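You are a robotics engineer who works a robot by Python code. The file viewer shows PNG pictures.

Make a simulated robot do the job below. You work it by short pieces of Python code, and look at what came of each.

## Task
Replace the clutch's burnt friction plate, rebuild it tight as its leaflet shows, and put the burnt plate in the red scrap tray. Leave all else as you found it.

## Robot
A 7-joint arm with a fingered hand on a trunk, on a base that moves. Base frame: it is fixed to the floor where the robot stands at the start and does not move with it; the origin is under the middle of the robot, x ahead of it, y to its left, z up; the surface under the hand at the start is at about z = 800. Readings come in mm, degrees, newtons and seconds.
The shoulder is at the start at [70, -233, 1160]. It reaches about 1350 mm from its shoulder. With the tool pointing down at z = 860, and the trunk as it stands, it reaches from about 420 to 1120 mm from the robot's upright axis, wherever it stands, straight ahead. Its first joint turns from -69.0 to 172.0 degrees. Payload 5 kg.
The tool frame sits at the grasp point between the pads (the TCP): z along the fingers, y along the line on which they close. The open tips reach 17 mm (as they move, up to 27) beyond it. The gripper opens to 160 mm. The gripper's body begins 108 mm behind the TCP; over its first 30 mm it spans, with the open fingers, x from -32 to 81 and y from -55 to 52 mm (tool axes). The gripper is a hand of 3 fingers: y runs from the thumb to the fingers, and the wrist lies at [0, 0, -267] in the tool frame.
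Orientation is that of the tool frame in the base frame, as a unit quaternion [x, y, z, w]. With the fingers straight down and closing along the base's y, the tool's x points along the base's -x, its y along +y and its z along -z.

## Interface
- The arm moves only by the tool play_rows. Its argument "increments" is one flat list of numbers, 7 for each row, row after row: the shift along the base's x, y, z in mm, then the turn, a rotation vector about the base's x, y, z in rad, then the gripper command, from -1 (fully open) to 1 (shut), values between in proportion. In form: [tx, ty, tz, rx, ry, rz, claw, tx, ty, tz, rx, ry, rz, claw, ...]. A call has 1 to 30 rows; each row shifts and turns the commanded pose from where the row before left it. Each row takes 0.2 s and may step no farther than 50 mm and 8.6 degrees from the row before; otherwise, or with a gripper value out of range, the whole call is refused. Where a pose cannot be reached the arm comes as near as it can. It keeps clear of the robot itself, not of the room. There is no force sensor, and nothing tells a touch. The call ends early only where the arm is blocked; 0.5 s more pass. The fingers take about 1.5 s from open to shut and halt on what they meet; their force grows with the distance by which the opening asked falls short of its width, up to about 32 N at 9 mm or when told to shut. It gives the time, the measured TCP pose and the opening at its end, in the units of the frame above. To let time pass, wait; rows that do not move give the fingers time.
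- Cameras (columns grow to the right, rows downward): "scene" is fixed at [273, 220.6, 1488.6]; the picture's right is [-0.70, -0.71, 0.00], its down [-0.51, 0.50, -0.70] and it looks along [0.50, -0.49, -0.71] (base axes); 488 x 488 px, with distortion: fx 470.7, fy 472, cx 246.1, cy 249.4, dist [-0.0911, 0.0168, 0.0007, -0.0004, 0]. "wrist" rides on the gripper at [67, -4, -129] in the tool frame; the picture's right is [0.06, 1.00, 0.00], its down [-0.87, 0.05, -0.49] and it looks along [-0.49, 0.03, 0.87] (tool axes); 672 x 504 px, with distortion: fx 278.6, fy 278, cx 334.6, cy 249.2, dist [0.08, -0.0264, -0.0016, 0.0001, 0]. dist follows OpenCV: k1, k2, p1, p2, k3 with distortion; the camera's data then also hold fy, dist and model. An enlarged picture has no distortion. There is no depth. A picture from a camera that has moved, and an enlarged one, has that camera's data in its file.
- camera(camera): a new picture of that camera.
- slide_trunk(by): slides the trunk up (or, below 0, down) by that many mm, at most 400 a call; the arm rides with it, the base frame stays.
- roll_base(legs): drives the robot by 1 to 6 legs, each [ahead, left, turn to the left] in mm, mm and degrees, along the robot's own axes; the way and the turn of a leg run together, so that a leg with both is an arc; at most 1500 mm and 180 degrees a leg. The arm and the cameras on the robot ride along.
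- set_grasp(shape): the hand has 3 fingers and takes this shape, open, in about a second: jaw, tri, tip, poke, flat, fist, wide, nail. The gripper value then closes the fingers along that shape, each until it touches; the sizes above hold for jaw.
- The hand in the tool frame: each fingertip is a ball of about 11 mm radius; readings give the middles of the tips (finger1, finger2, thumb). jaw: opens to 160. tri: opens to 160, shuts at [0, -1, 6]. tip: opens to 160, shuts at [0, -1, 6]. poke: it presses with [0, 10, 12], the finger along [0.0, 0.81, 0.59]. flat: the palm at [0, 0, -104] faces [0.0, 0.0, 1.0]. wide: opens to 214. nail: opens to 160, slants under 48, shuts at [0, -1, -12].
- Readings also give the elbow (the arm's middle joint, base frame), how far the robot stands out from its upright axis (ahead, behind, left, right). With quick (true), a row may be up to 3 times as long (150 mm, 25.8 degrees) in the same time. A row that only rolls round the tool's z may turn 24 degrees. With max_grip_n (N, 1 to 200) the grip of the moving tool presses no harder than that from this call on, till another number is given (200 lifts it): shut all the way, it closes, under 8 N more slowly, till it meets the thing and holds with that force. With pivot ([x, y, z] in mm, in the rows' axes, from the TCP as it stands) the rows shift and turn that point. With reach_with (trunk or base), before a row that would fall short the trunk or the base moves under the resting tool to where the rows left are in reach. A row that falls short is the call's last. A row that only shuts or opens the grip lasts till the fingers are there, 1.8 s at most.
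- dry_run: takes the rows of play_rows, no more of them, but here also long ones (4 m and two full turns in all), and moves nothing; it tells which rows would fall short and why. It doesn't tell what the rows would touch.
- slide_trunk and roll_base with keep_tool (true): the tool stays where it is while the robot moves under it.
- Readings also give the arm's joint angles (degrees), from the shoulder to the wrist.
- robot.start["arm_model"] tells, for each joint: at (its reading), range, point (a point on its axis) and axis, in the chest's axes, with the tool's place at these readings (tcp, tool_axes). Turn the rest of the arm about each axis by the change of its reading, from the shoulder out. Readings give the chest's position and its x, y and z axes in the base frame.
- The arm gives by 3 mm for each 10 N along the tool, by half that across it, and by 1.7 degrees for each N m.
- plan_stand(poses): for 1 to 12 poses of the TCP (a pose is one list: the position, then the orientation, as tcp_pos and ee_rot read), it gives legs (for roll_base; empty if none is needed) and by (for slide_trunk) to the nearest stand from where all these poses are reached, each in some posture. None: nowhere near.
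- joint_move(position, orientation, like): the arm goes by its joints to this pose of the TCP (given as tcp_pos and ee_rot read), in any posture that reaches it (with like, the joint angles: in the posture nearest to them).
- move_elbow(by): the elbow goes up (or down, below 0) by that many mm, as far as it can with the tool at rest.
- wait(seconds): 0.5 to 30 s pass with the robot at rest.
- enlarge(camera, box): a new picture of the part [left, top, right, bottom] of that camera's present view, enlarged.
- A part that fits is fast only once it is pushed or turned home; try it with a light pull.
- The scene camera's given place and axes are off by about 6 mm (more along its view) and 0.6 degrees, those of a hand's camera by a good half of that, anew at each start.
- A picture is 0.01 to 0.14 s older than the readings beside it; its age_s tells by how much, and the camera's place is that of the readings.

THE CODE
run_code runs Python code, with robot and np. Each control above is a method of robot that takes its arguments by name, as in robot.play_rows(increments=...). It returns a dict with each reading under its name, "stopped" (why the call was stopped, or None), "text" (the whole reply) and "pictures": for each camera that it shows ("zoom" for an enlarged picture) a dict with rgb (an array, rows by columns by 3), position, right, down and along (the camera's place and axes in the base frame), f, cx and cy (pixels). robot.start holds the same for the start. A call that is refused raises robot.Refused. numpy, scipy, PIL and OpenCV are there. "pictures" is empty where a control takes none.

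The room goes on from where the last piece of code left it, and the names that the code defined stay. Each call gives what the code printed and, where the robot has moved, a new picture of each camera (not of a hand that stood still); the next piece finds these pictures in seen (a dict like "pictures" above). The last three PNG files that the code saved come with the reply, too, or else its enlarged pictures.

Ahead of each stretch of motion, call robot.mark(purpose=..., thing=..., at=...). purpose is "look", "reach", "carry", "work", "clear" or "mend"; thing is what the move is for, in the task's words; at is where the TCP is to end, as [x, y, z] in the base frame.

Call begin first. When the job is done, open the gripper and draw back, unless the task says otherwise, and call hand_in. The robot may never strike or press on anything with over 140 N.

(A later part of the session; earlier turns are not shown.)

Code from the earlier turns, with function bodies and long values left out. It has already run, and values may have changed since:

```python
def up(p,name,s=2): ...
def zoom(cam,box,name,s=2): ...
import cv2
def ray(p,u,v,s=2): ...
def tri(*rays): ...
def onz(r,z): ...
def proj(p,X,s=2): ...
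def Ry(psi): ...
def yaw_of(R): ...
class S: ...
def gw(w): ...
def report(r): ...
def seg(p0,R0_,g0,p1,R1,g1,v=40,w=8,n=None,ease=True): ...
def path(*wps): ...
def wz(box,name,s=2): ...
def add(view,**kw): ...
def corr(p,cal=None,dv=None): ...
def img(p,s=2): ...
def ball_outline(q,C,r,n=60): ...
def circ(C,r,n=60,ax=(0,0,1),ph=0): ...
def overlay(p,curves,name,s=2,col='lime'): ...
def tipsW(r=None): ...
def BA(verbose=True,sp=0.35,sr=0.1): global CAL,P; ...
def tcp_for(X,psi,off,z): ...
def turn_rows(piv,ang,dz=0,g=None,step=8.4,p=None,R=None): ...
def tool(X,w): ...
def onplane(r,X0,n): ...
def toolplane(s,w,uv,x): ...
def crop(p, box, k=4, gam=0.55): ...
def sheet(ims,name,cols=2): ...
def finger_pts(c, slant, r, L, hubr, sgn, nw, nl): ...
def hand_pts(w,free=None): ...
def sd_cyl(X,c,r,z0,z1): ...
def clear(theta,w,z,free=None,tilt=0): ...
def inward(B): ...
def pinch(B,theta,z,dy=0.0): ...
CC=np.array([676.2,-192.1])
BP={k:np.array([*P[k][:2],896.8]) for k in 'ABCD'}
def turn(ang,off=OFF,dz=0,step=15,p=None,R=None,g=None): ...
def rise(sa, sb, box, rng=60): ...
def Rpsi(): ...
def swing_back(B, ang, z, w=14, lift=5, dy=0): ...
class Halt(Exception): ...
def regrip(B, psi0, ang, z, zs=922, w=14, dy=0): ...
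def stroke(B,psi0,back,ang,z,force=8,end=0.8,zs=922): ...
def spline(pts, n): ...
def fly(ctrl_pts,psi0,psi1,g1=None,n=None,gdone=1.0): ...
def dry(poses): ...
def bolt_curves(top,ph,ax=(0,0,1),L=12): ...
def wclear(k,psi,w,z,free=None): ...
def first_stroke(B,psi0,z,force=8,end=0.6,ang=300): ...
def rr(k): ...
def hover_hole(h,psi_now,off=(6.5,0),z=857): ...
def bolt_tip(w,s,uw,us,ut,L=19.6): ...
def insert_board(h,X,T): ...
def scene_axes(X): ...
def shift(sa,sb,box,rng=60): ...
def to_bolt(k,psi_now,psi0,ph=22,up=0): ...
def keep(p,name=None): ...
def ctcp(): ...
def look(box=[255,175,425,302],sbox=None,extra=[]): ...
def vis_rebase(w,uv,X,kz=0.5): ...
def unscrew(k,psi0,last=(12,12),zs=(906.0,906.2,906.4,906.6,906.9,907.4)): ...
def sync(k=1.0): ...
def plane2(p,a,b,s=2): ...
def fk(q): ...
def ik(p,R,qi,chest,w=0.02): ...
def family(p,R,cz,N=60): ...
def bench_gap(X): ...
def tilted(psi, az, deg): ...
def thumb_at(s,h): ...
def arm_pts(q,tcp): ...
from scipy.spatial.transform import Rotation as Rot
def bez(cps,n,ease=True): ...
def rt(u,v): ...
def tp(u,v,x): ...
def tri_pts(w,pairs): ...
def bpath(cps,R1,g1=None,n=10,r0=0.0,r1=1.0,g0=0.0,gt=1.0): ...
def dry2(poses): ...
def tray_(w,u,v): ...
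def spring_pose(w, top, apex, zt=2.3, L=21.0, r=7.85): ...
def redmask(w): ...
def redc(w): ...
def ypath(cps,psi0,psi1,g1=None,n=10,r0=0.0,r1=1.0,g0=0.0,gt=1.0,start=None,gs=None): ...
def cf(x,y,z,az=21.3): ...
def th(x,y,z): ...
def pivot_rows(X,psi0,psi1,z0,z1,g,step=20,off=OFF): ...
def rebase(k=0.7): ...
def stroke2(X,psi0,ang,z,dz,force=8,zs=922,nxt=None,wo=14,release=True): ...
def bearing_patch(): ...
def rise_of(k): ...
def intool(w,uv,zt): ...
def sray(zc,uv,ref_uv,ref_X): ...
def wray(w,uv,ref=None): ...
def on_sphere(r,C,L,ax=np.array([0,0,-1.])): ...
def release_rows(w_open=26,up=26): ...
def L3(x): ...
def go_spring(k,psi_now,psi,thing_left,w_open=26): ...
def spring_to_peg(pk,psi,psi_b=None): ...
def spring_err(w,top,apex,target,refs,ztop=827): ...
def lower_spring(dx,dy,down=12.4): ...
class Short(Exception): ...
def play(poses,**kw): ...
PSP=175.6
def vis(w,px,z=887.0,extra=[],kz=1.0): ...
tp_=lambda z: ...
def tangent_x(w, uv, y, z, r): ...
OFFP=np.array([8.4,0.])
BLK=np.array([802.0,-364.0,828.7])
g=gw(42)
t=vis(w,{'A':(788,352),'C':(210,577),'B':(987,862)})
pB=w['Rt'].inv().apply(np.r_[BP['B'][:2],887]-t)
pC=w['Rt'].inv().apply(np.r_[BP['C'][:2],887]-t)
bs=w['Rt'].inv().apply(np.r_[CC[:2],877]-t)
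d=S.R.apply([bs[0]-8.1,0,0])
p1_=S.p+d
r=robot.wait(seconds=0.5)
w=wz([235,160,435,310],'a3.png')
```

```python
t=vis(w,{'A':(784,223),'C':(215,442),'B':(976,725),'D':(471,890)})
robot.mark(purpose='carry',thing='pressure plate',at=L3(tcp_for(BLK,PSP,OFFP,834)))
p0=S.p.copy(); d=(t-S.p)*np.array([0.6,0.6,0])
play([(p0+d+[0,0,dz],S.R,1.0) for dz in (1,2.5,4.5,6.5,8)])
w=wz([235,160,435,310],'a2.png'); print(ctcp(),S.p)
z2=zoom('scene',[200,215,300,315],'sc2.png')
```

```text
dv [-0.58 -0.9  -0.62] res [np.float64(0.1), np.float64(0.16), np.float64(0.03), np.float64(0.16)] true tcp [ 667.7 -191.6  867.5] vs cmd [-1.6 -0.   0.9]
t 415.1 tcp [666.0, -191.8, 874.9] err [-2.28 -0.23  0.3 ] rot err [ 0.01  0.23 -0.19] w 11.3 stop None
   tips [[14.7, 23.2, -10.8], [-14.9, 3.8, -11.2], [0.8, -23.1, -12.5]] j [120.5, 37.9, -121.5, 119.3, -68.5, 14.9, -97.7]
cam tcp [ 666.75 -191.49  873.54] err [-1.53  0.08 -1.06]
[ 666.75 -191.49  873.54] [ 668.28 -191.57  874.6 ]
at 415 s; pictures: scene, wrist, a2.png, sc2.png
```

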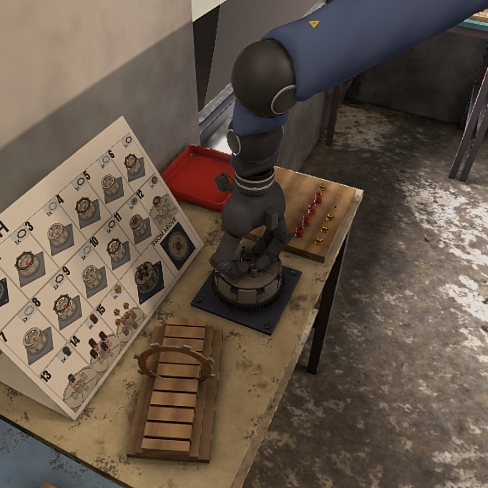

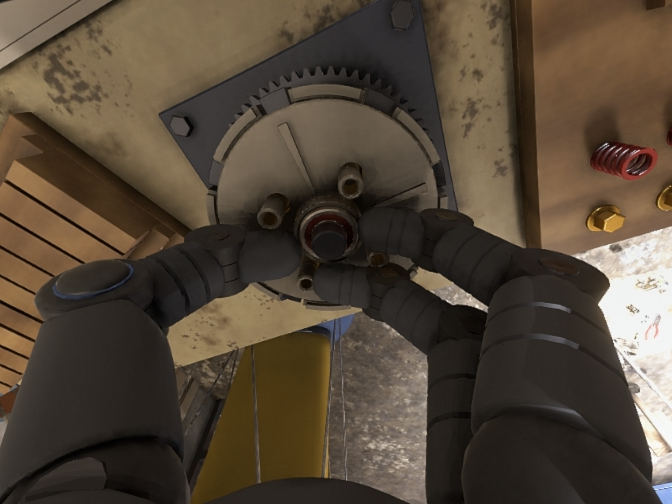

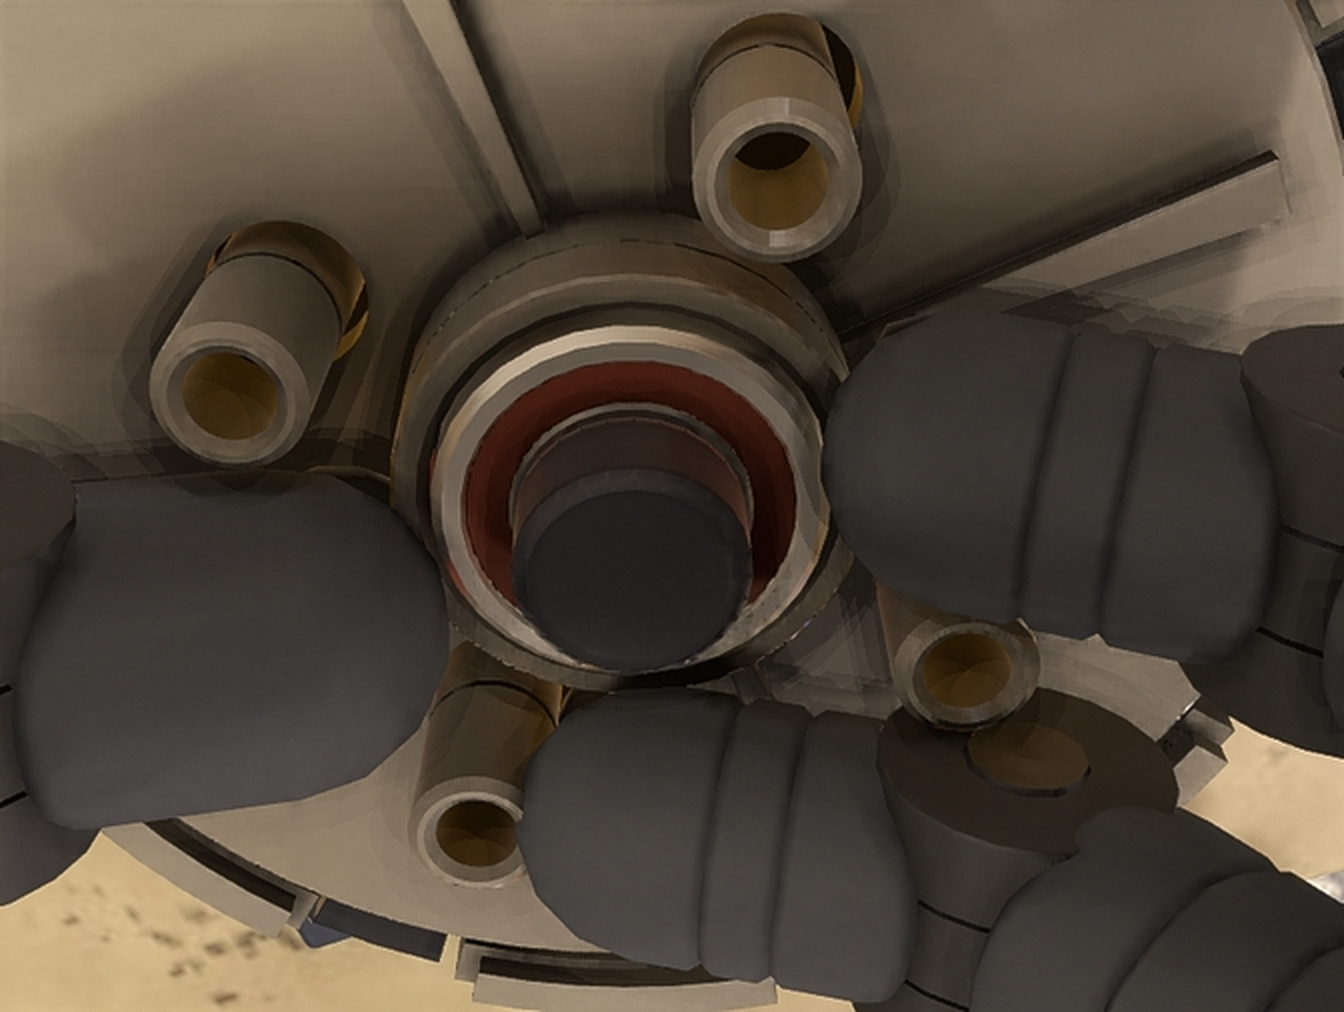

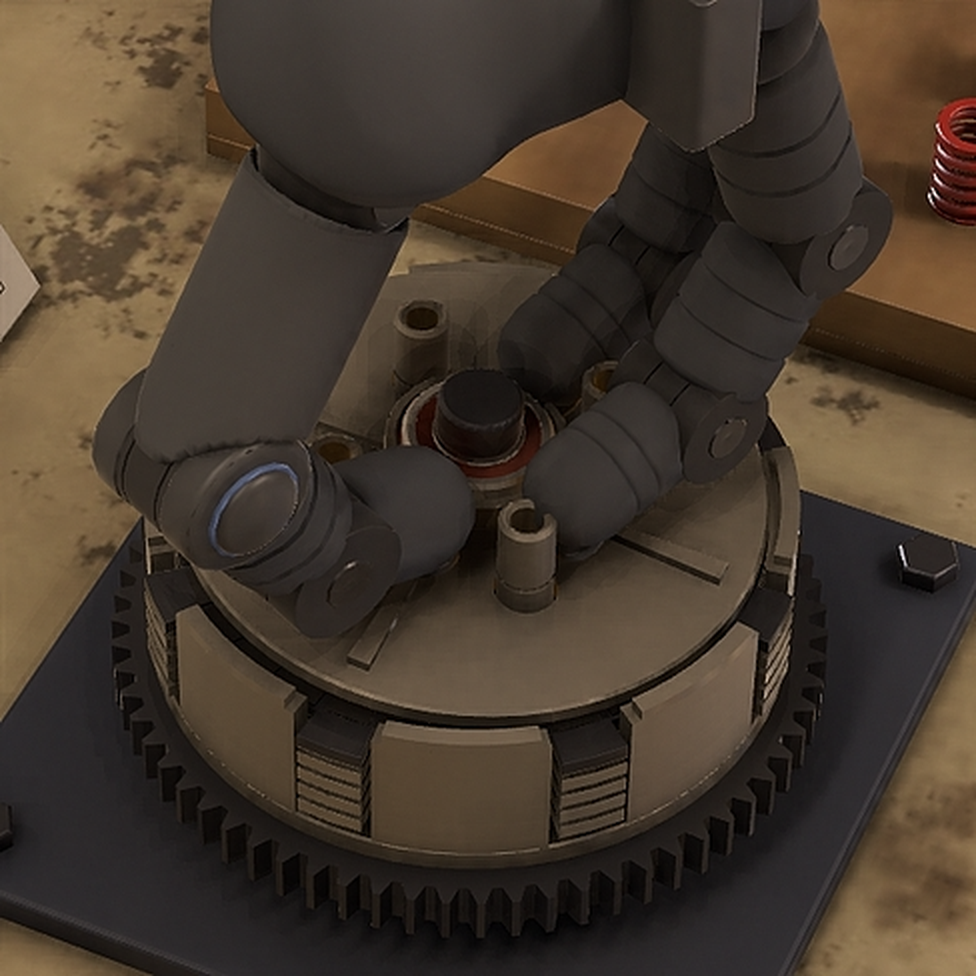

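```python
def patch_shift(a,b,box,rng=40):
    A=cv2.cvtColor(a['rgb'],cv2.COLOR_RGB2GRAY).astype(np.float32); B=cv2.cvtColor(b['rgb'],cv2.COLOR_RGB2GRAY).astype(np.float32)
    A=cv2.resize(A,None,fx=2,fy=2,interpolation=cv2.INTER_CUBIC); B=cv2.resize(B,None,fx=2,fy=2,interpolation=cv2.INTER_CUBIC)
    x0,y0,x1,y1=box; T=A[y0:y1,x0:x1]; I=B[max(0,y0-rng):y1+rng,max(0,x0-rng):x1+rng]
    m=cv2.matchTemplate(I,T,cv2.TM_CCOEFF_NORMED); _,mx,_,(u,v)=cv2.minMaxLoc(m)
    return u-(x0-max(0,x0-rng)),v-(y0-max(0,y0-rng)),round(mx,2)
wA=w
p0=S.p.copy(); d=S.R.apply([0,-0.6,0])
play([(p0+d+[0,0,dz],S.R,1.0) for dz in (1.5,4,7,10)])
w=wz([235,160,435,310],'a2.png'); print(ctcp(),S.p)
print('bearing shift',patch_shift(wA,w,(460,330,800,600)))
z2=zoom('scene',[200,215,300,315],'sc2.png')
```

```text
t 416.3 tcp [666.0, -190.5, 883.9] err [-2.32  0.47 -0.7 ] rot err [ 0.01  0.23 -0.07] w 11.3 stop None
   tips [[14.7, 24.5, -9.6], [-14.9, 3.8, -11.2], [0.8, -23.1, -12.5]] j [121.2, 37.9, -121.1, 119.3, -69.1, 15.7, -97.8]
cam tcp [ 667.52 -190.3   884.6 ] err [-0.8   0.68  0.  ]
[ 667.52 -190.3   884.6 ] [ 668.32 -190.97  884.6 ]
bearing shift (18, -14, 0.94)
at 416 s; pictures: scene, wrist, a2.png, sc2.png
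```

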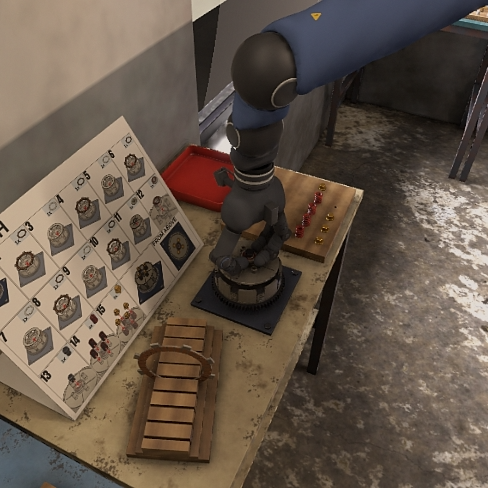

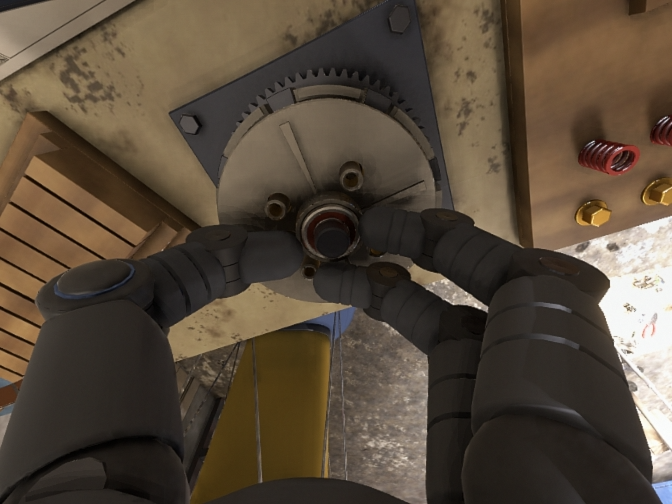

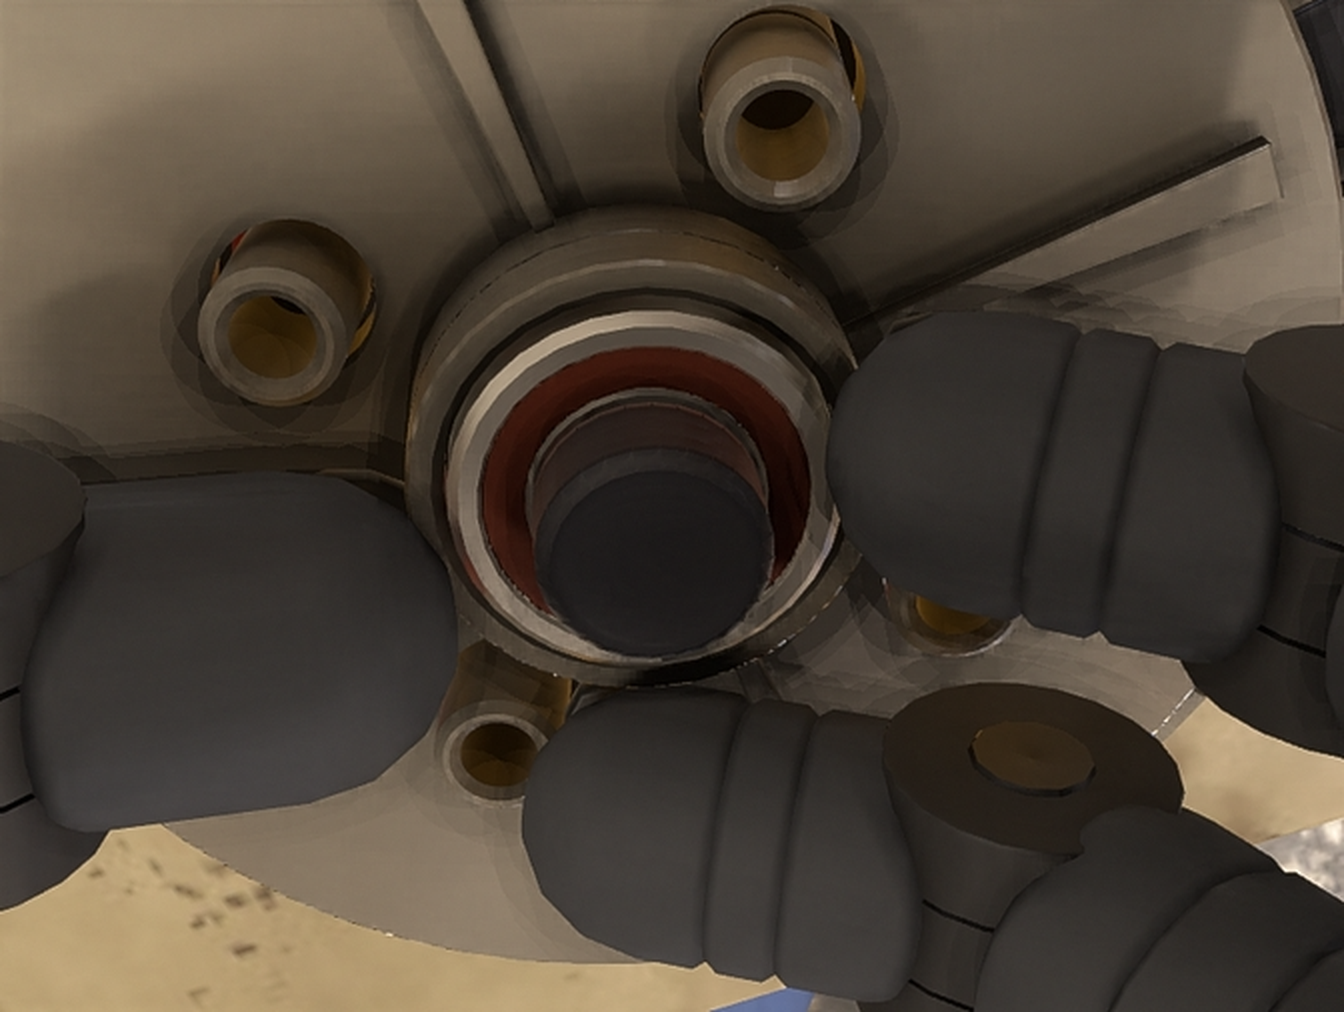

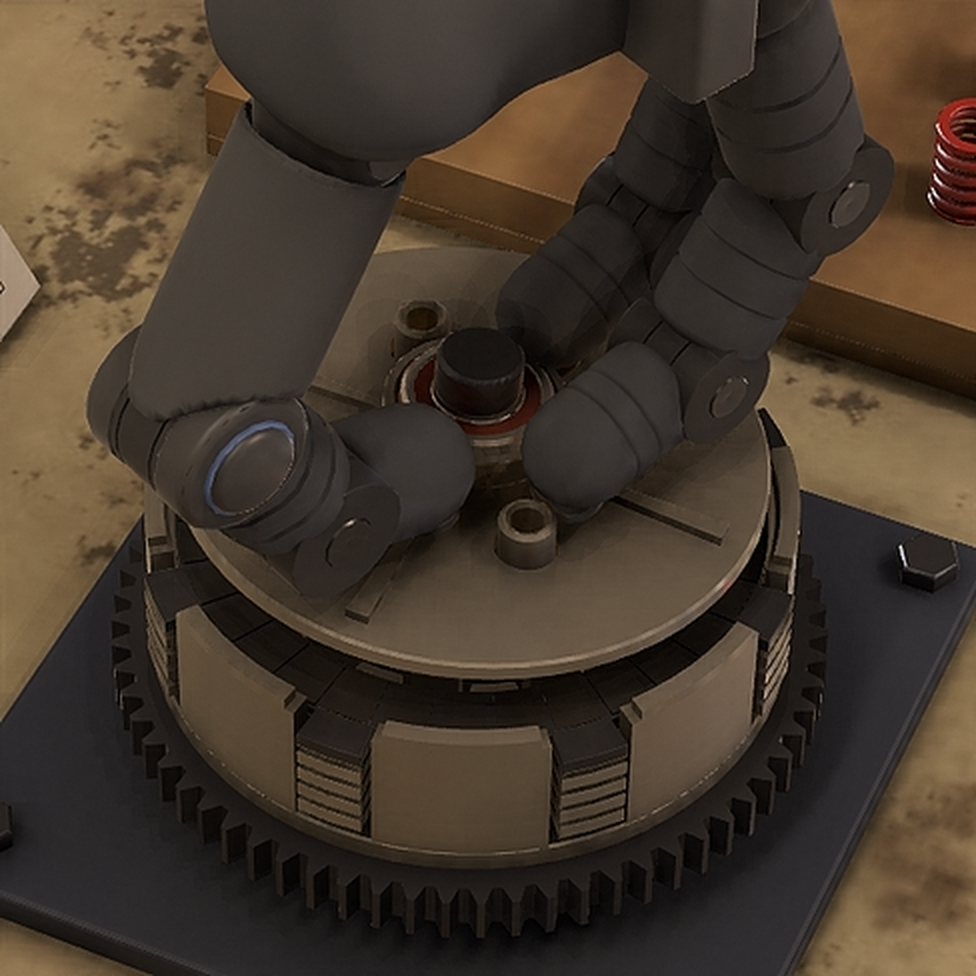

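```python
wA=w
r=robot.wait(seconds=1.5)
w=wz([235,160,435,310],'a2.png')
print('bearing shift',patch_shift(wA,w,(480,320,800,600)),'rib',patch_shift(wA,w,(1150,110,1300,240)),'rib2',patch_shift(wA,w,(430,45,580,230)),'rim',patch_shift(wA,w,(200,840,480,960)))
print(r['fingertips'])
```

```text
bearing shift (-1, -1, 0.99) rib (-1, 0, 1.0) rib2 (-1, -1, 1.0) rim (-1, -2, 0.97)
[[14.7, 24.5, -9.6], [-14.9, 3.8, -11.2], [0.8, -23.1, -12.5]]
at 418 s; pictures: scene, wrist, a2.png
```

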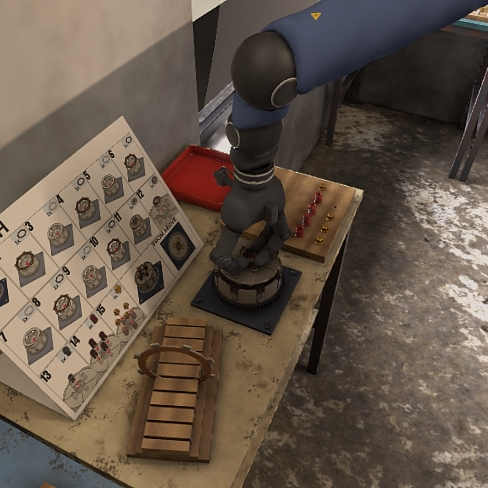

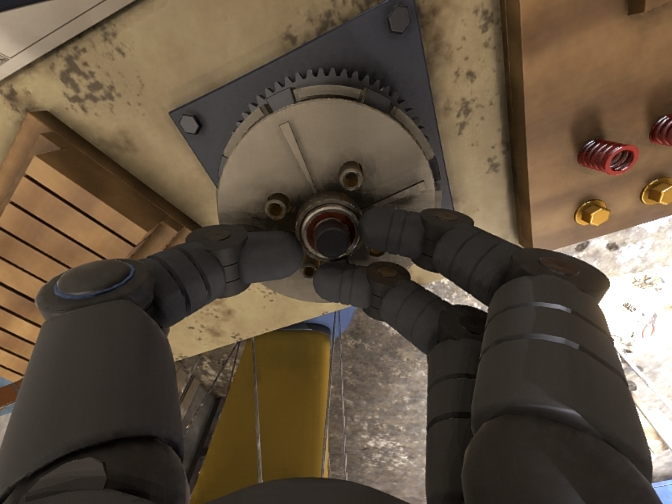

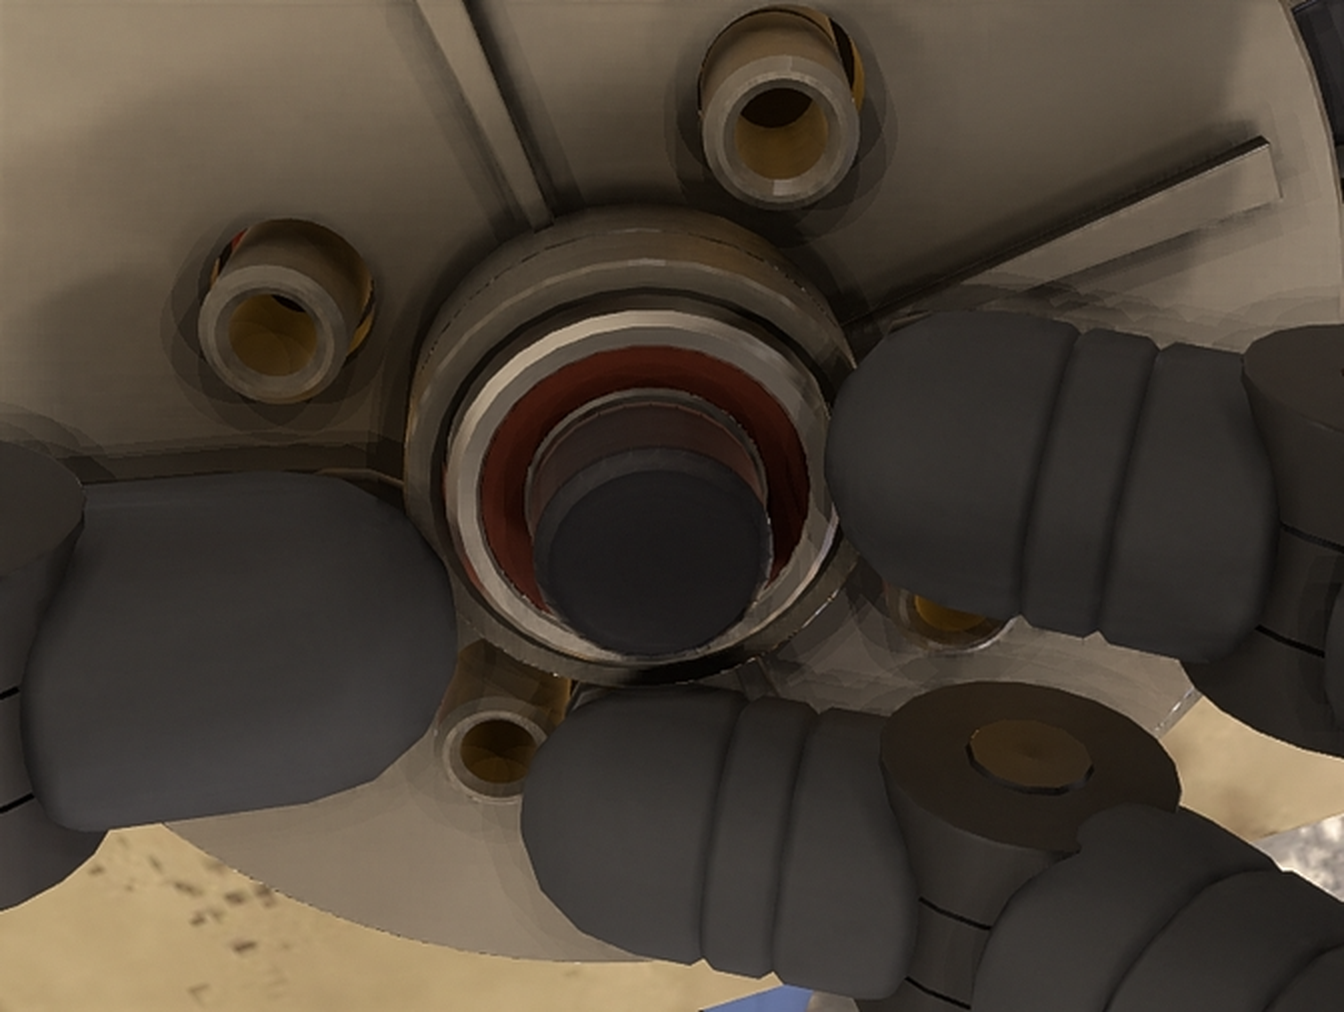

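```python
wA=w
p0=S.p.copy()
play([(p0+[0,0,dz],S.R,1.0) for dz in (2,6,11,17,22,25)])
w=wz([235,160,435,310],'a2.png')
print('bearing shift',patch_shift(wA,w,(480,320,800,600)),'rib',patch_shift(wA,w,(1150,110,1300,240)))
wf=wz([175,75,495,315],'a3.png')
z2=zoom('scene',[200,205,300,305],'sc2.png')
```

```text
t 419.4 tcp [668.1, -191.9, 909.0] err [-0.22 -0.93 -0.6 ] rot err [-0.11  0.23 -0.19] w 13.3 stop None
   tips [[15.3, 23.4, -10.0], [-15.7, 8.3, -11.4], [-1.0, -23.5, -14.6]] j [123.2, 37.9, -120.6, 119.1, -69.9, 17.9, -97.9]
bearing shift (-15, -8, 0.96) rib (2, 8, 0.96)
at 419 s; pictures: scene, wrist, a2.png, a3.png, sc2.png
```

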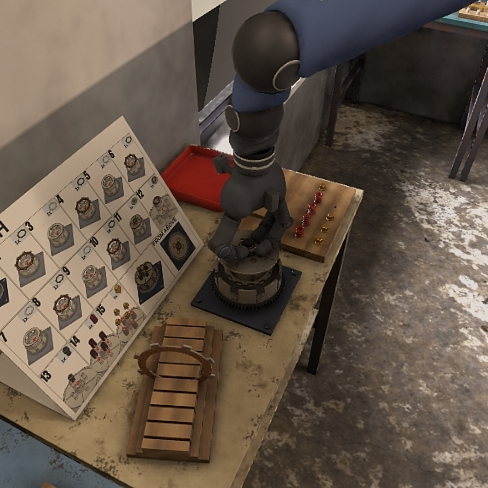

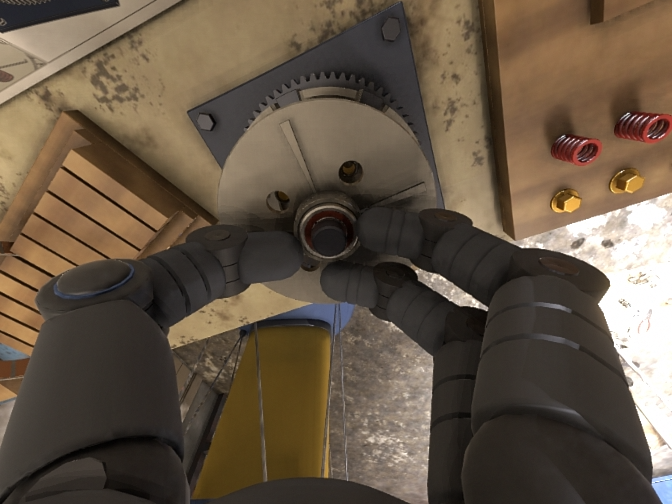

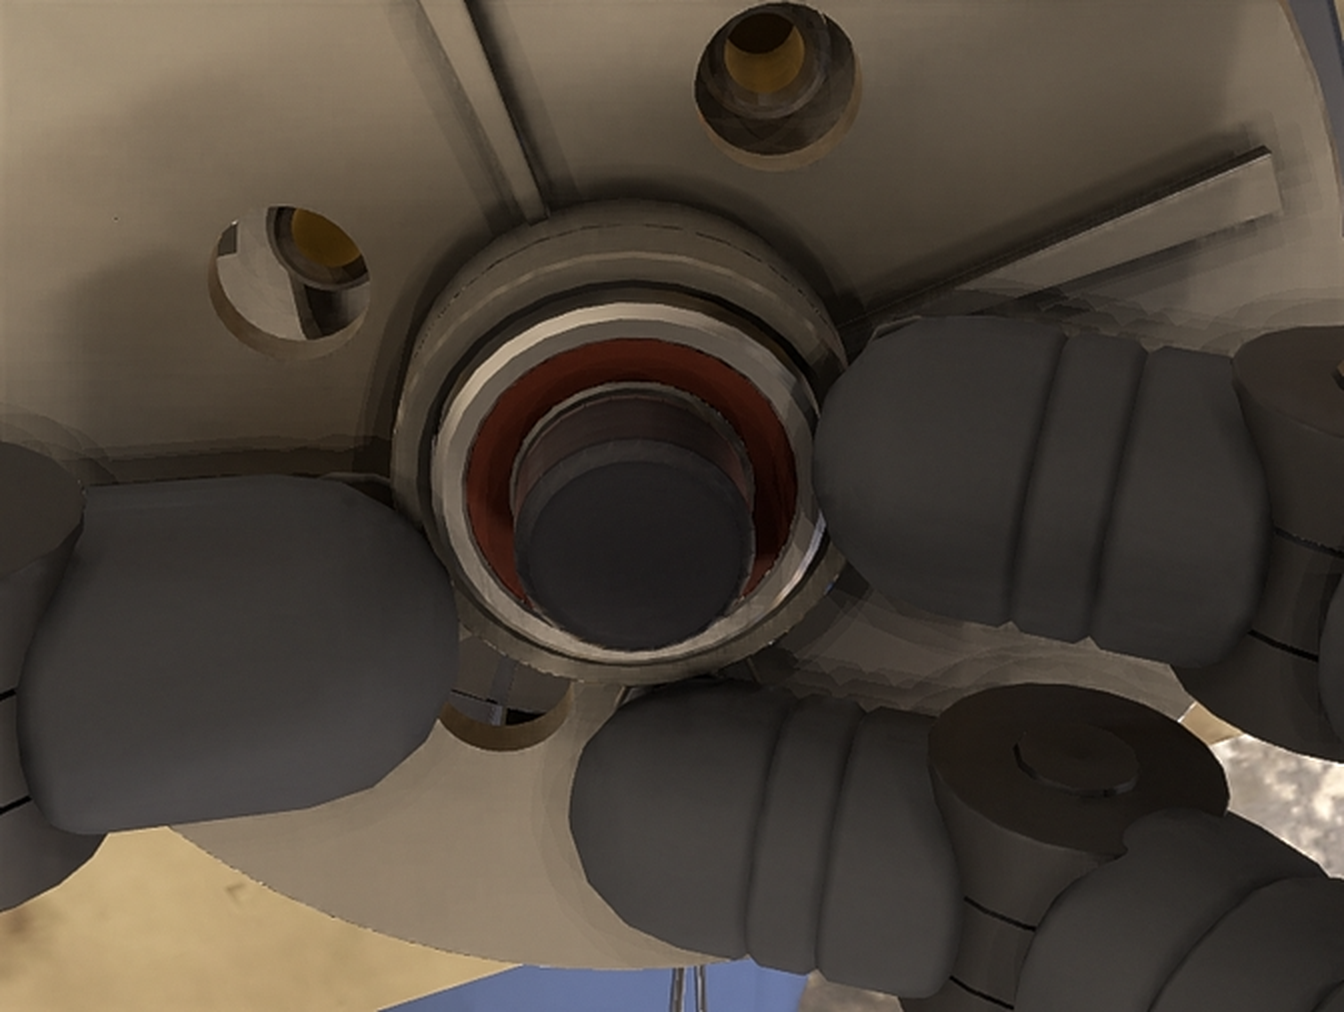

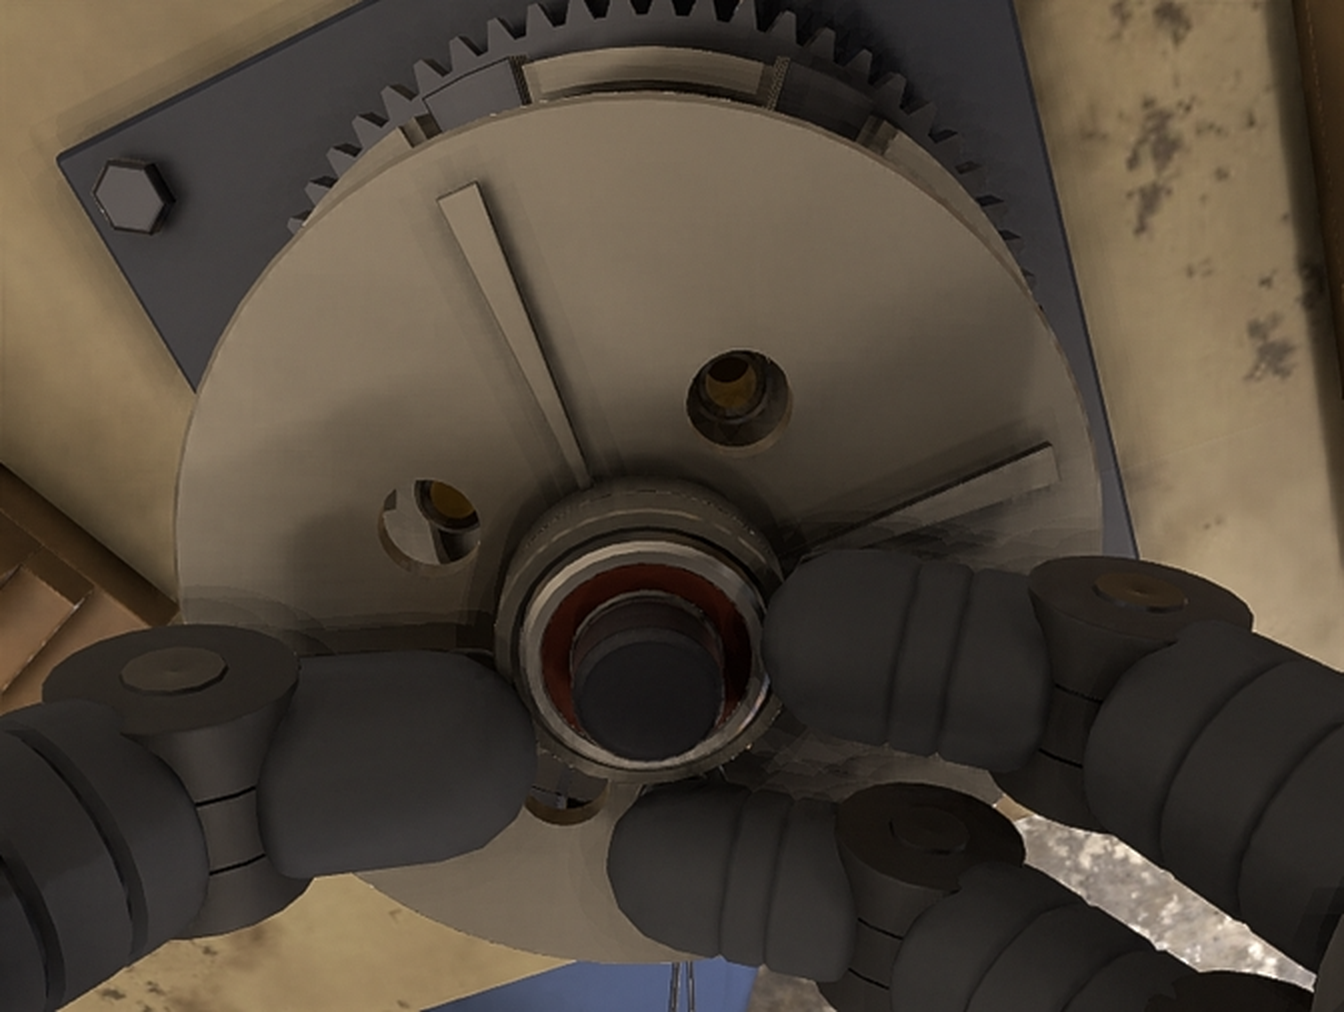

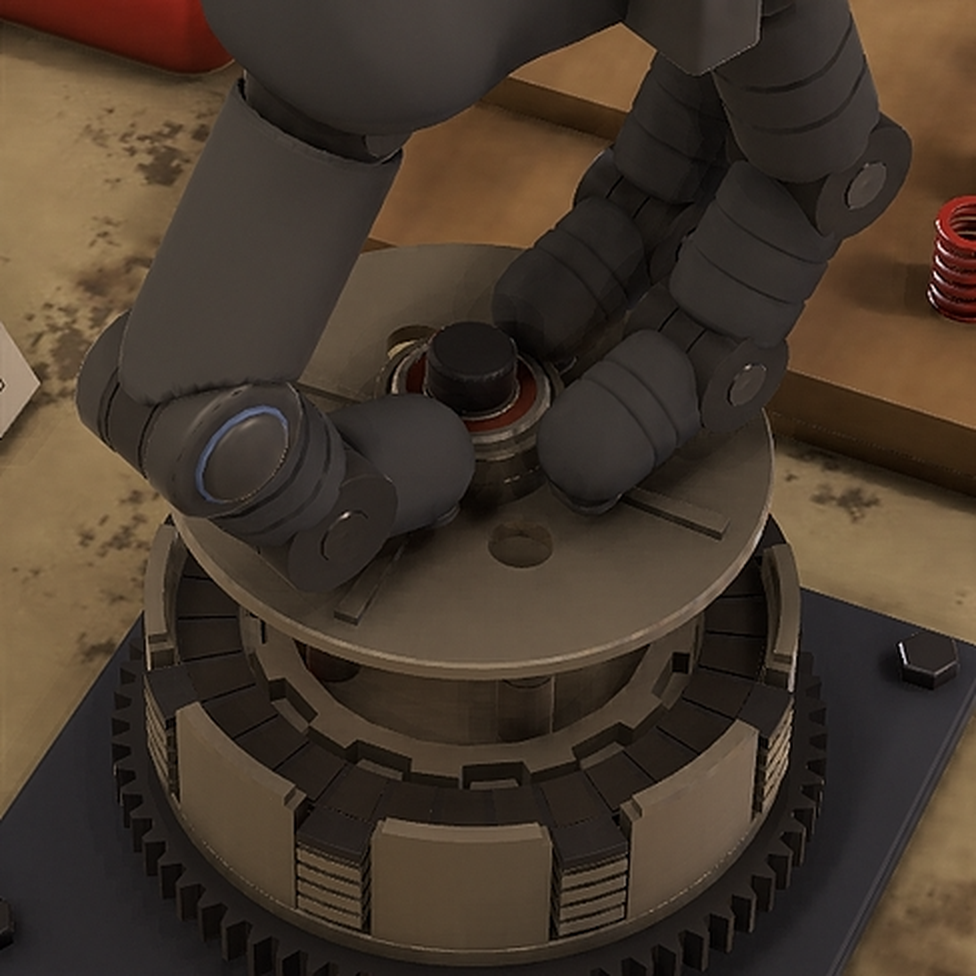

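```python
from scipy.optimize import least_squares
def rays_tool(w,uvs):
    wc=corr(w); out=[]
    for uv in uvs:
        o,d=ray(wc,*uv); out.append((w['Rt'].inv().apply(o-w['tcp']),w['Rt'].inv().apply(d)))
    return out
def fit_plate(w,pts,rim,x0):
    # plate frame: z down like the tool, origin at the top face's centre; pts: (uv, model point)
    rp=rays_tool(w,[p[0] for p in pts]); rr_=rays_tool(w,rim)
    def f(x):
        Q=Rot.from_rotvec(np.radians(x[3:])); res=[]
        for (o,d),(_,M) in zip(rp,pts):
            v=x[:3]+Q.apply(M)-o; res+=list(v-(v@d)*d)
        n=Q.apply([0,0,1])
        for o,d in rr_:
            X=o+d*((x[:3]-o)@n)/(d@n); res.append(np.linalg.norm(X-x[:3])-54.0)
        return res
    s=least_squares(f,x0); print(np.round(s.x,2),'rms',round(np.sqrt(np.mean(np.square(s.fun))),2)); return s.x
hole=lambda a: (27*np.cos(np.radians(a)),27*np.sin(np.radians(a)),0)
xP=fit_plate(wf,[((739,403),hole(19.7)),((430,528),hole(-70.3)),((648,697),(0,0,-22.5))],
 [(640,100),(181,520),(1097,520),(640,962),(425,152),(895,174),(400,900),(235,300),(1035,320)],[9,0,2,0,0,0])
QP=Rot.from_rotvec(np.radians(xP[3:]))
cw=lambda M:wf['tcp']+wf['Rt'].apply(xP[:3]+QP.apply(M))
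overlay(wf,[np.array([cw(m) for m in circ(np.zeros(3),54)])]+[np.array([cw(m) for m in circ(np.array(hole(19.7+90*k)),5.65)]) for k in range(4)]+[np.array([cw(m) for m in circ(np.array([0,0,-12.]),17.5)])],'a3.png')
```

```text
[10.58  0.12  4.3   2.17 -0.44  0.6 ] rms 0.32
at 419 s; pictures: a3.png
```

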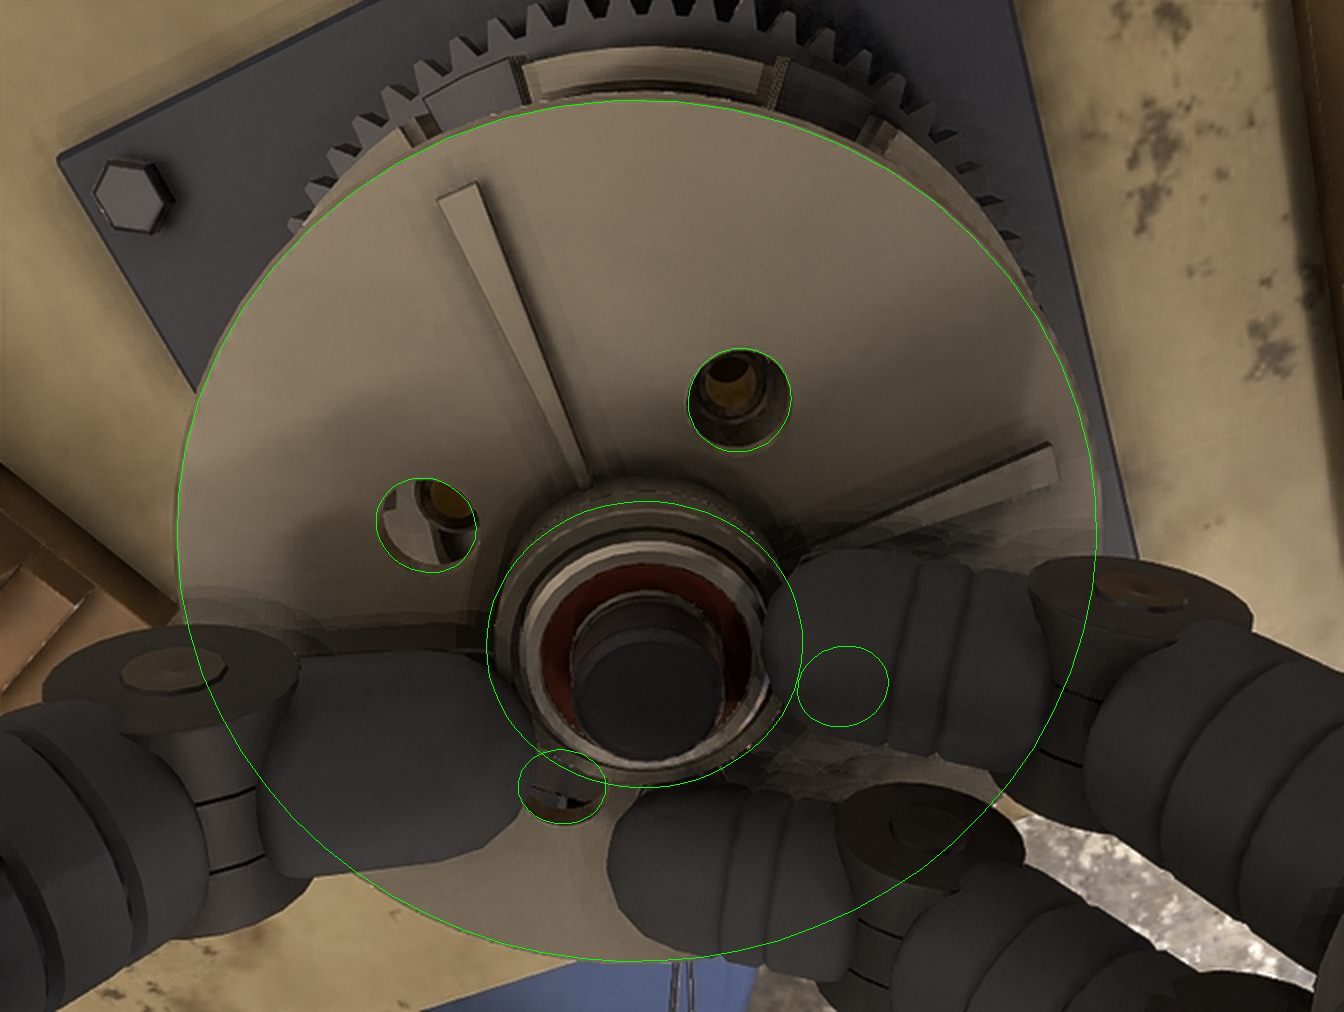

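```python
BLK=np.r_[(P['blk2'][:2]+P['blk3'][:2])/2,828.7]; print(BLK)
goal=BLK+[0,0,3.0+0.6]-S.R.apply(xP[:3]); print(goal)
p0=S.p.copy()
rows=bpath([p0+[10,-50,10],goal+[-10,25,75],goal+[0,0,50],goal+[0,0,10]],S.R,n=13)
rows+=[(goal+[0,0,dz],S.R,1.0) for dz in (4,1.2,0)]
print([np.round(p[0]) for p in rows])
wA=w
play(rows)
w=wz([235,160,435,310],'a2.png')
print('bearing shift',patch_shift(wA,w,(480,320,800,600)),'rib',patch_shift(wA,w,(1150,110,1300,240)))
z2=zoom('scene',[215,155,315,255],'sc2.png')
z3=zoom('scene',[205,228,295,318],'sc3.png')
```

```text
[ 802.05 -364.11  828.7 ]
[ 791.51 -363.18  836.6 ]
[array([ 671., -200.,  911.]), array([ 677., -213.,  913.]), array([ 688., -232.,  913.]), array([ 704., -254.,  913.]), array([ 723., -278.,  910.]), array([ 743., -302.,  906.]), array([ 760., -322.,  900.]), array([ 774., -339.,  891.]), array([ 783., -351.,  882.]), array([ 788., -358.,  872.]), array([ 791., -362.,  862.]), array([ 791., -363.,  853.]), array([ 792., -363.,  847.]), array([ 792., -363.,  841.]), array([ 792., -363.,  838.]), array([ 792., -363.,  837.])]
t 422.8 tcp [789.9, -362.5, 838.2] err [-1.61  0.68  1.6 ] rot err [-0.22  0.12 -0.07] w 13.9 stop None
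   tips [[15.0, 22.1, -11.7], [-15.6, 6.3, -13.6], [0.3, -24.2, -12.5]] j [118.6, 43.7, -129.7, 99.3, -68.3, 16.6, -123.6]
bearing shift (-19, -2, 0.79) rib (9, -12, 0.66)
at 423 s; pictures: scene, wrist, a2.png, sc2.png, sc3.png
```

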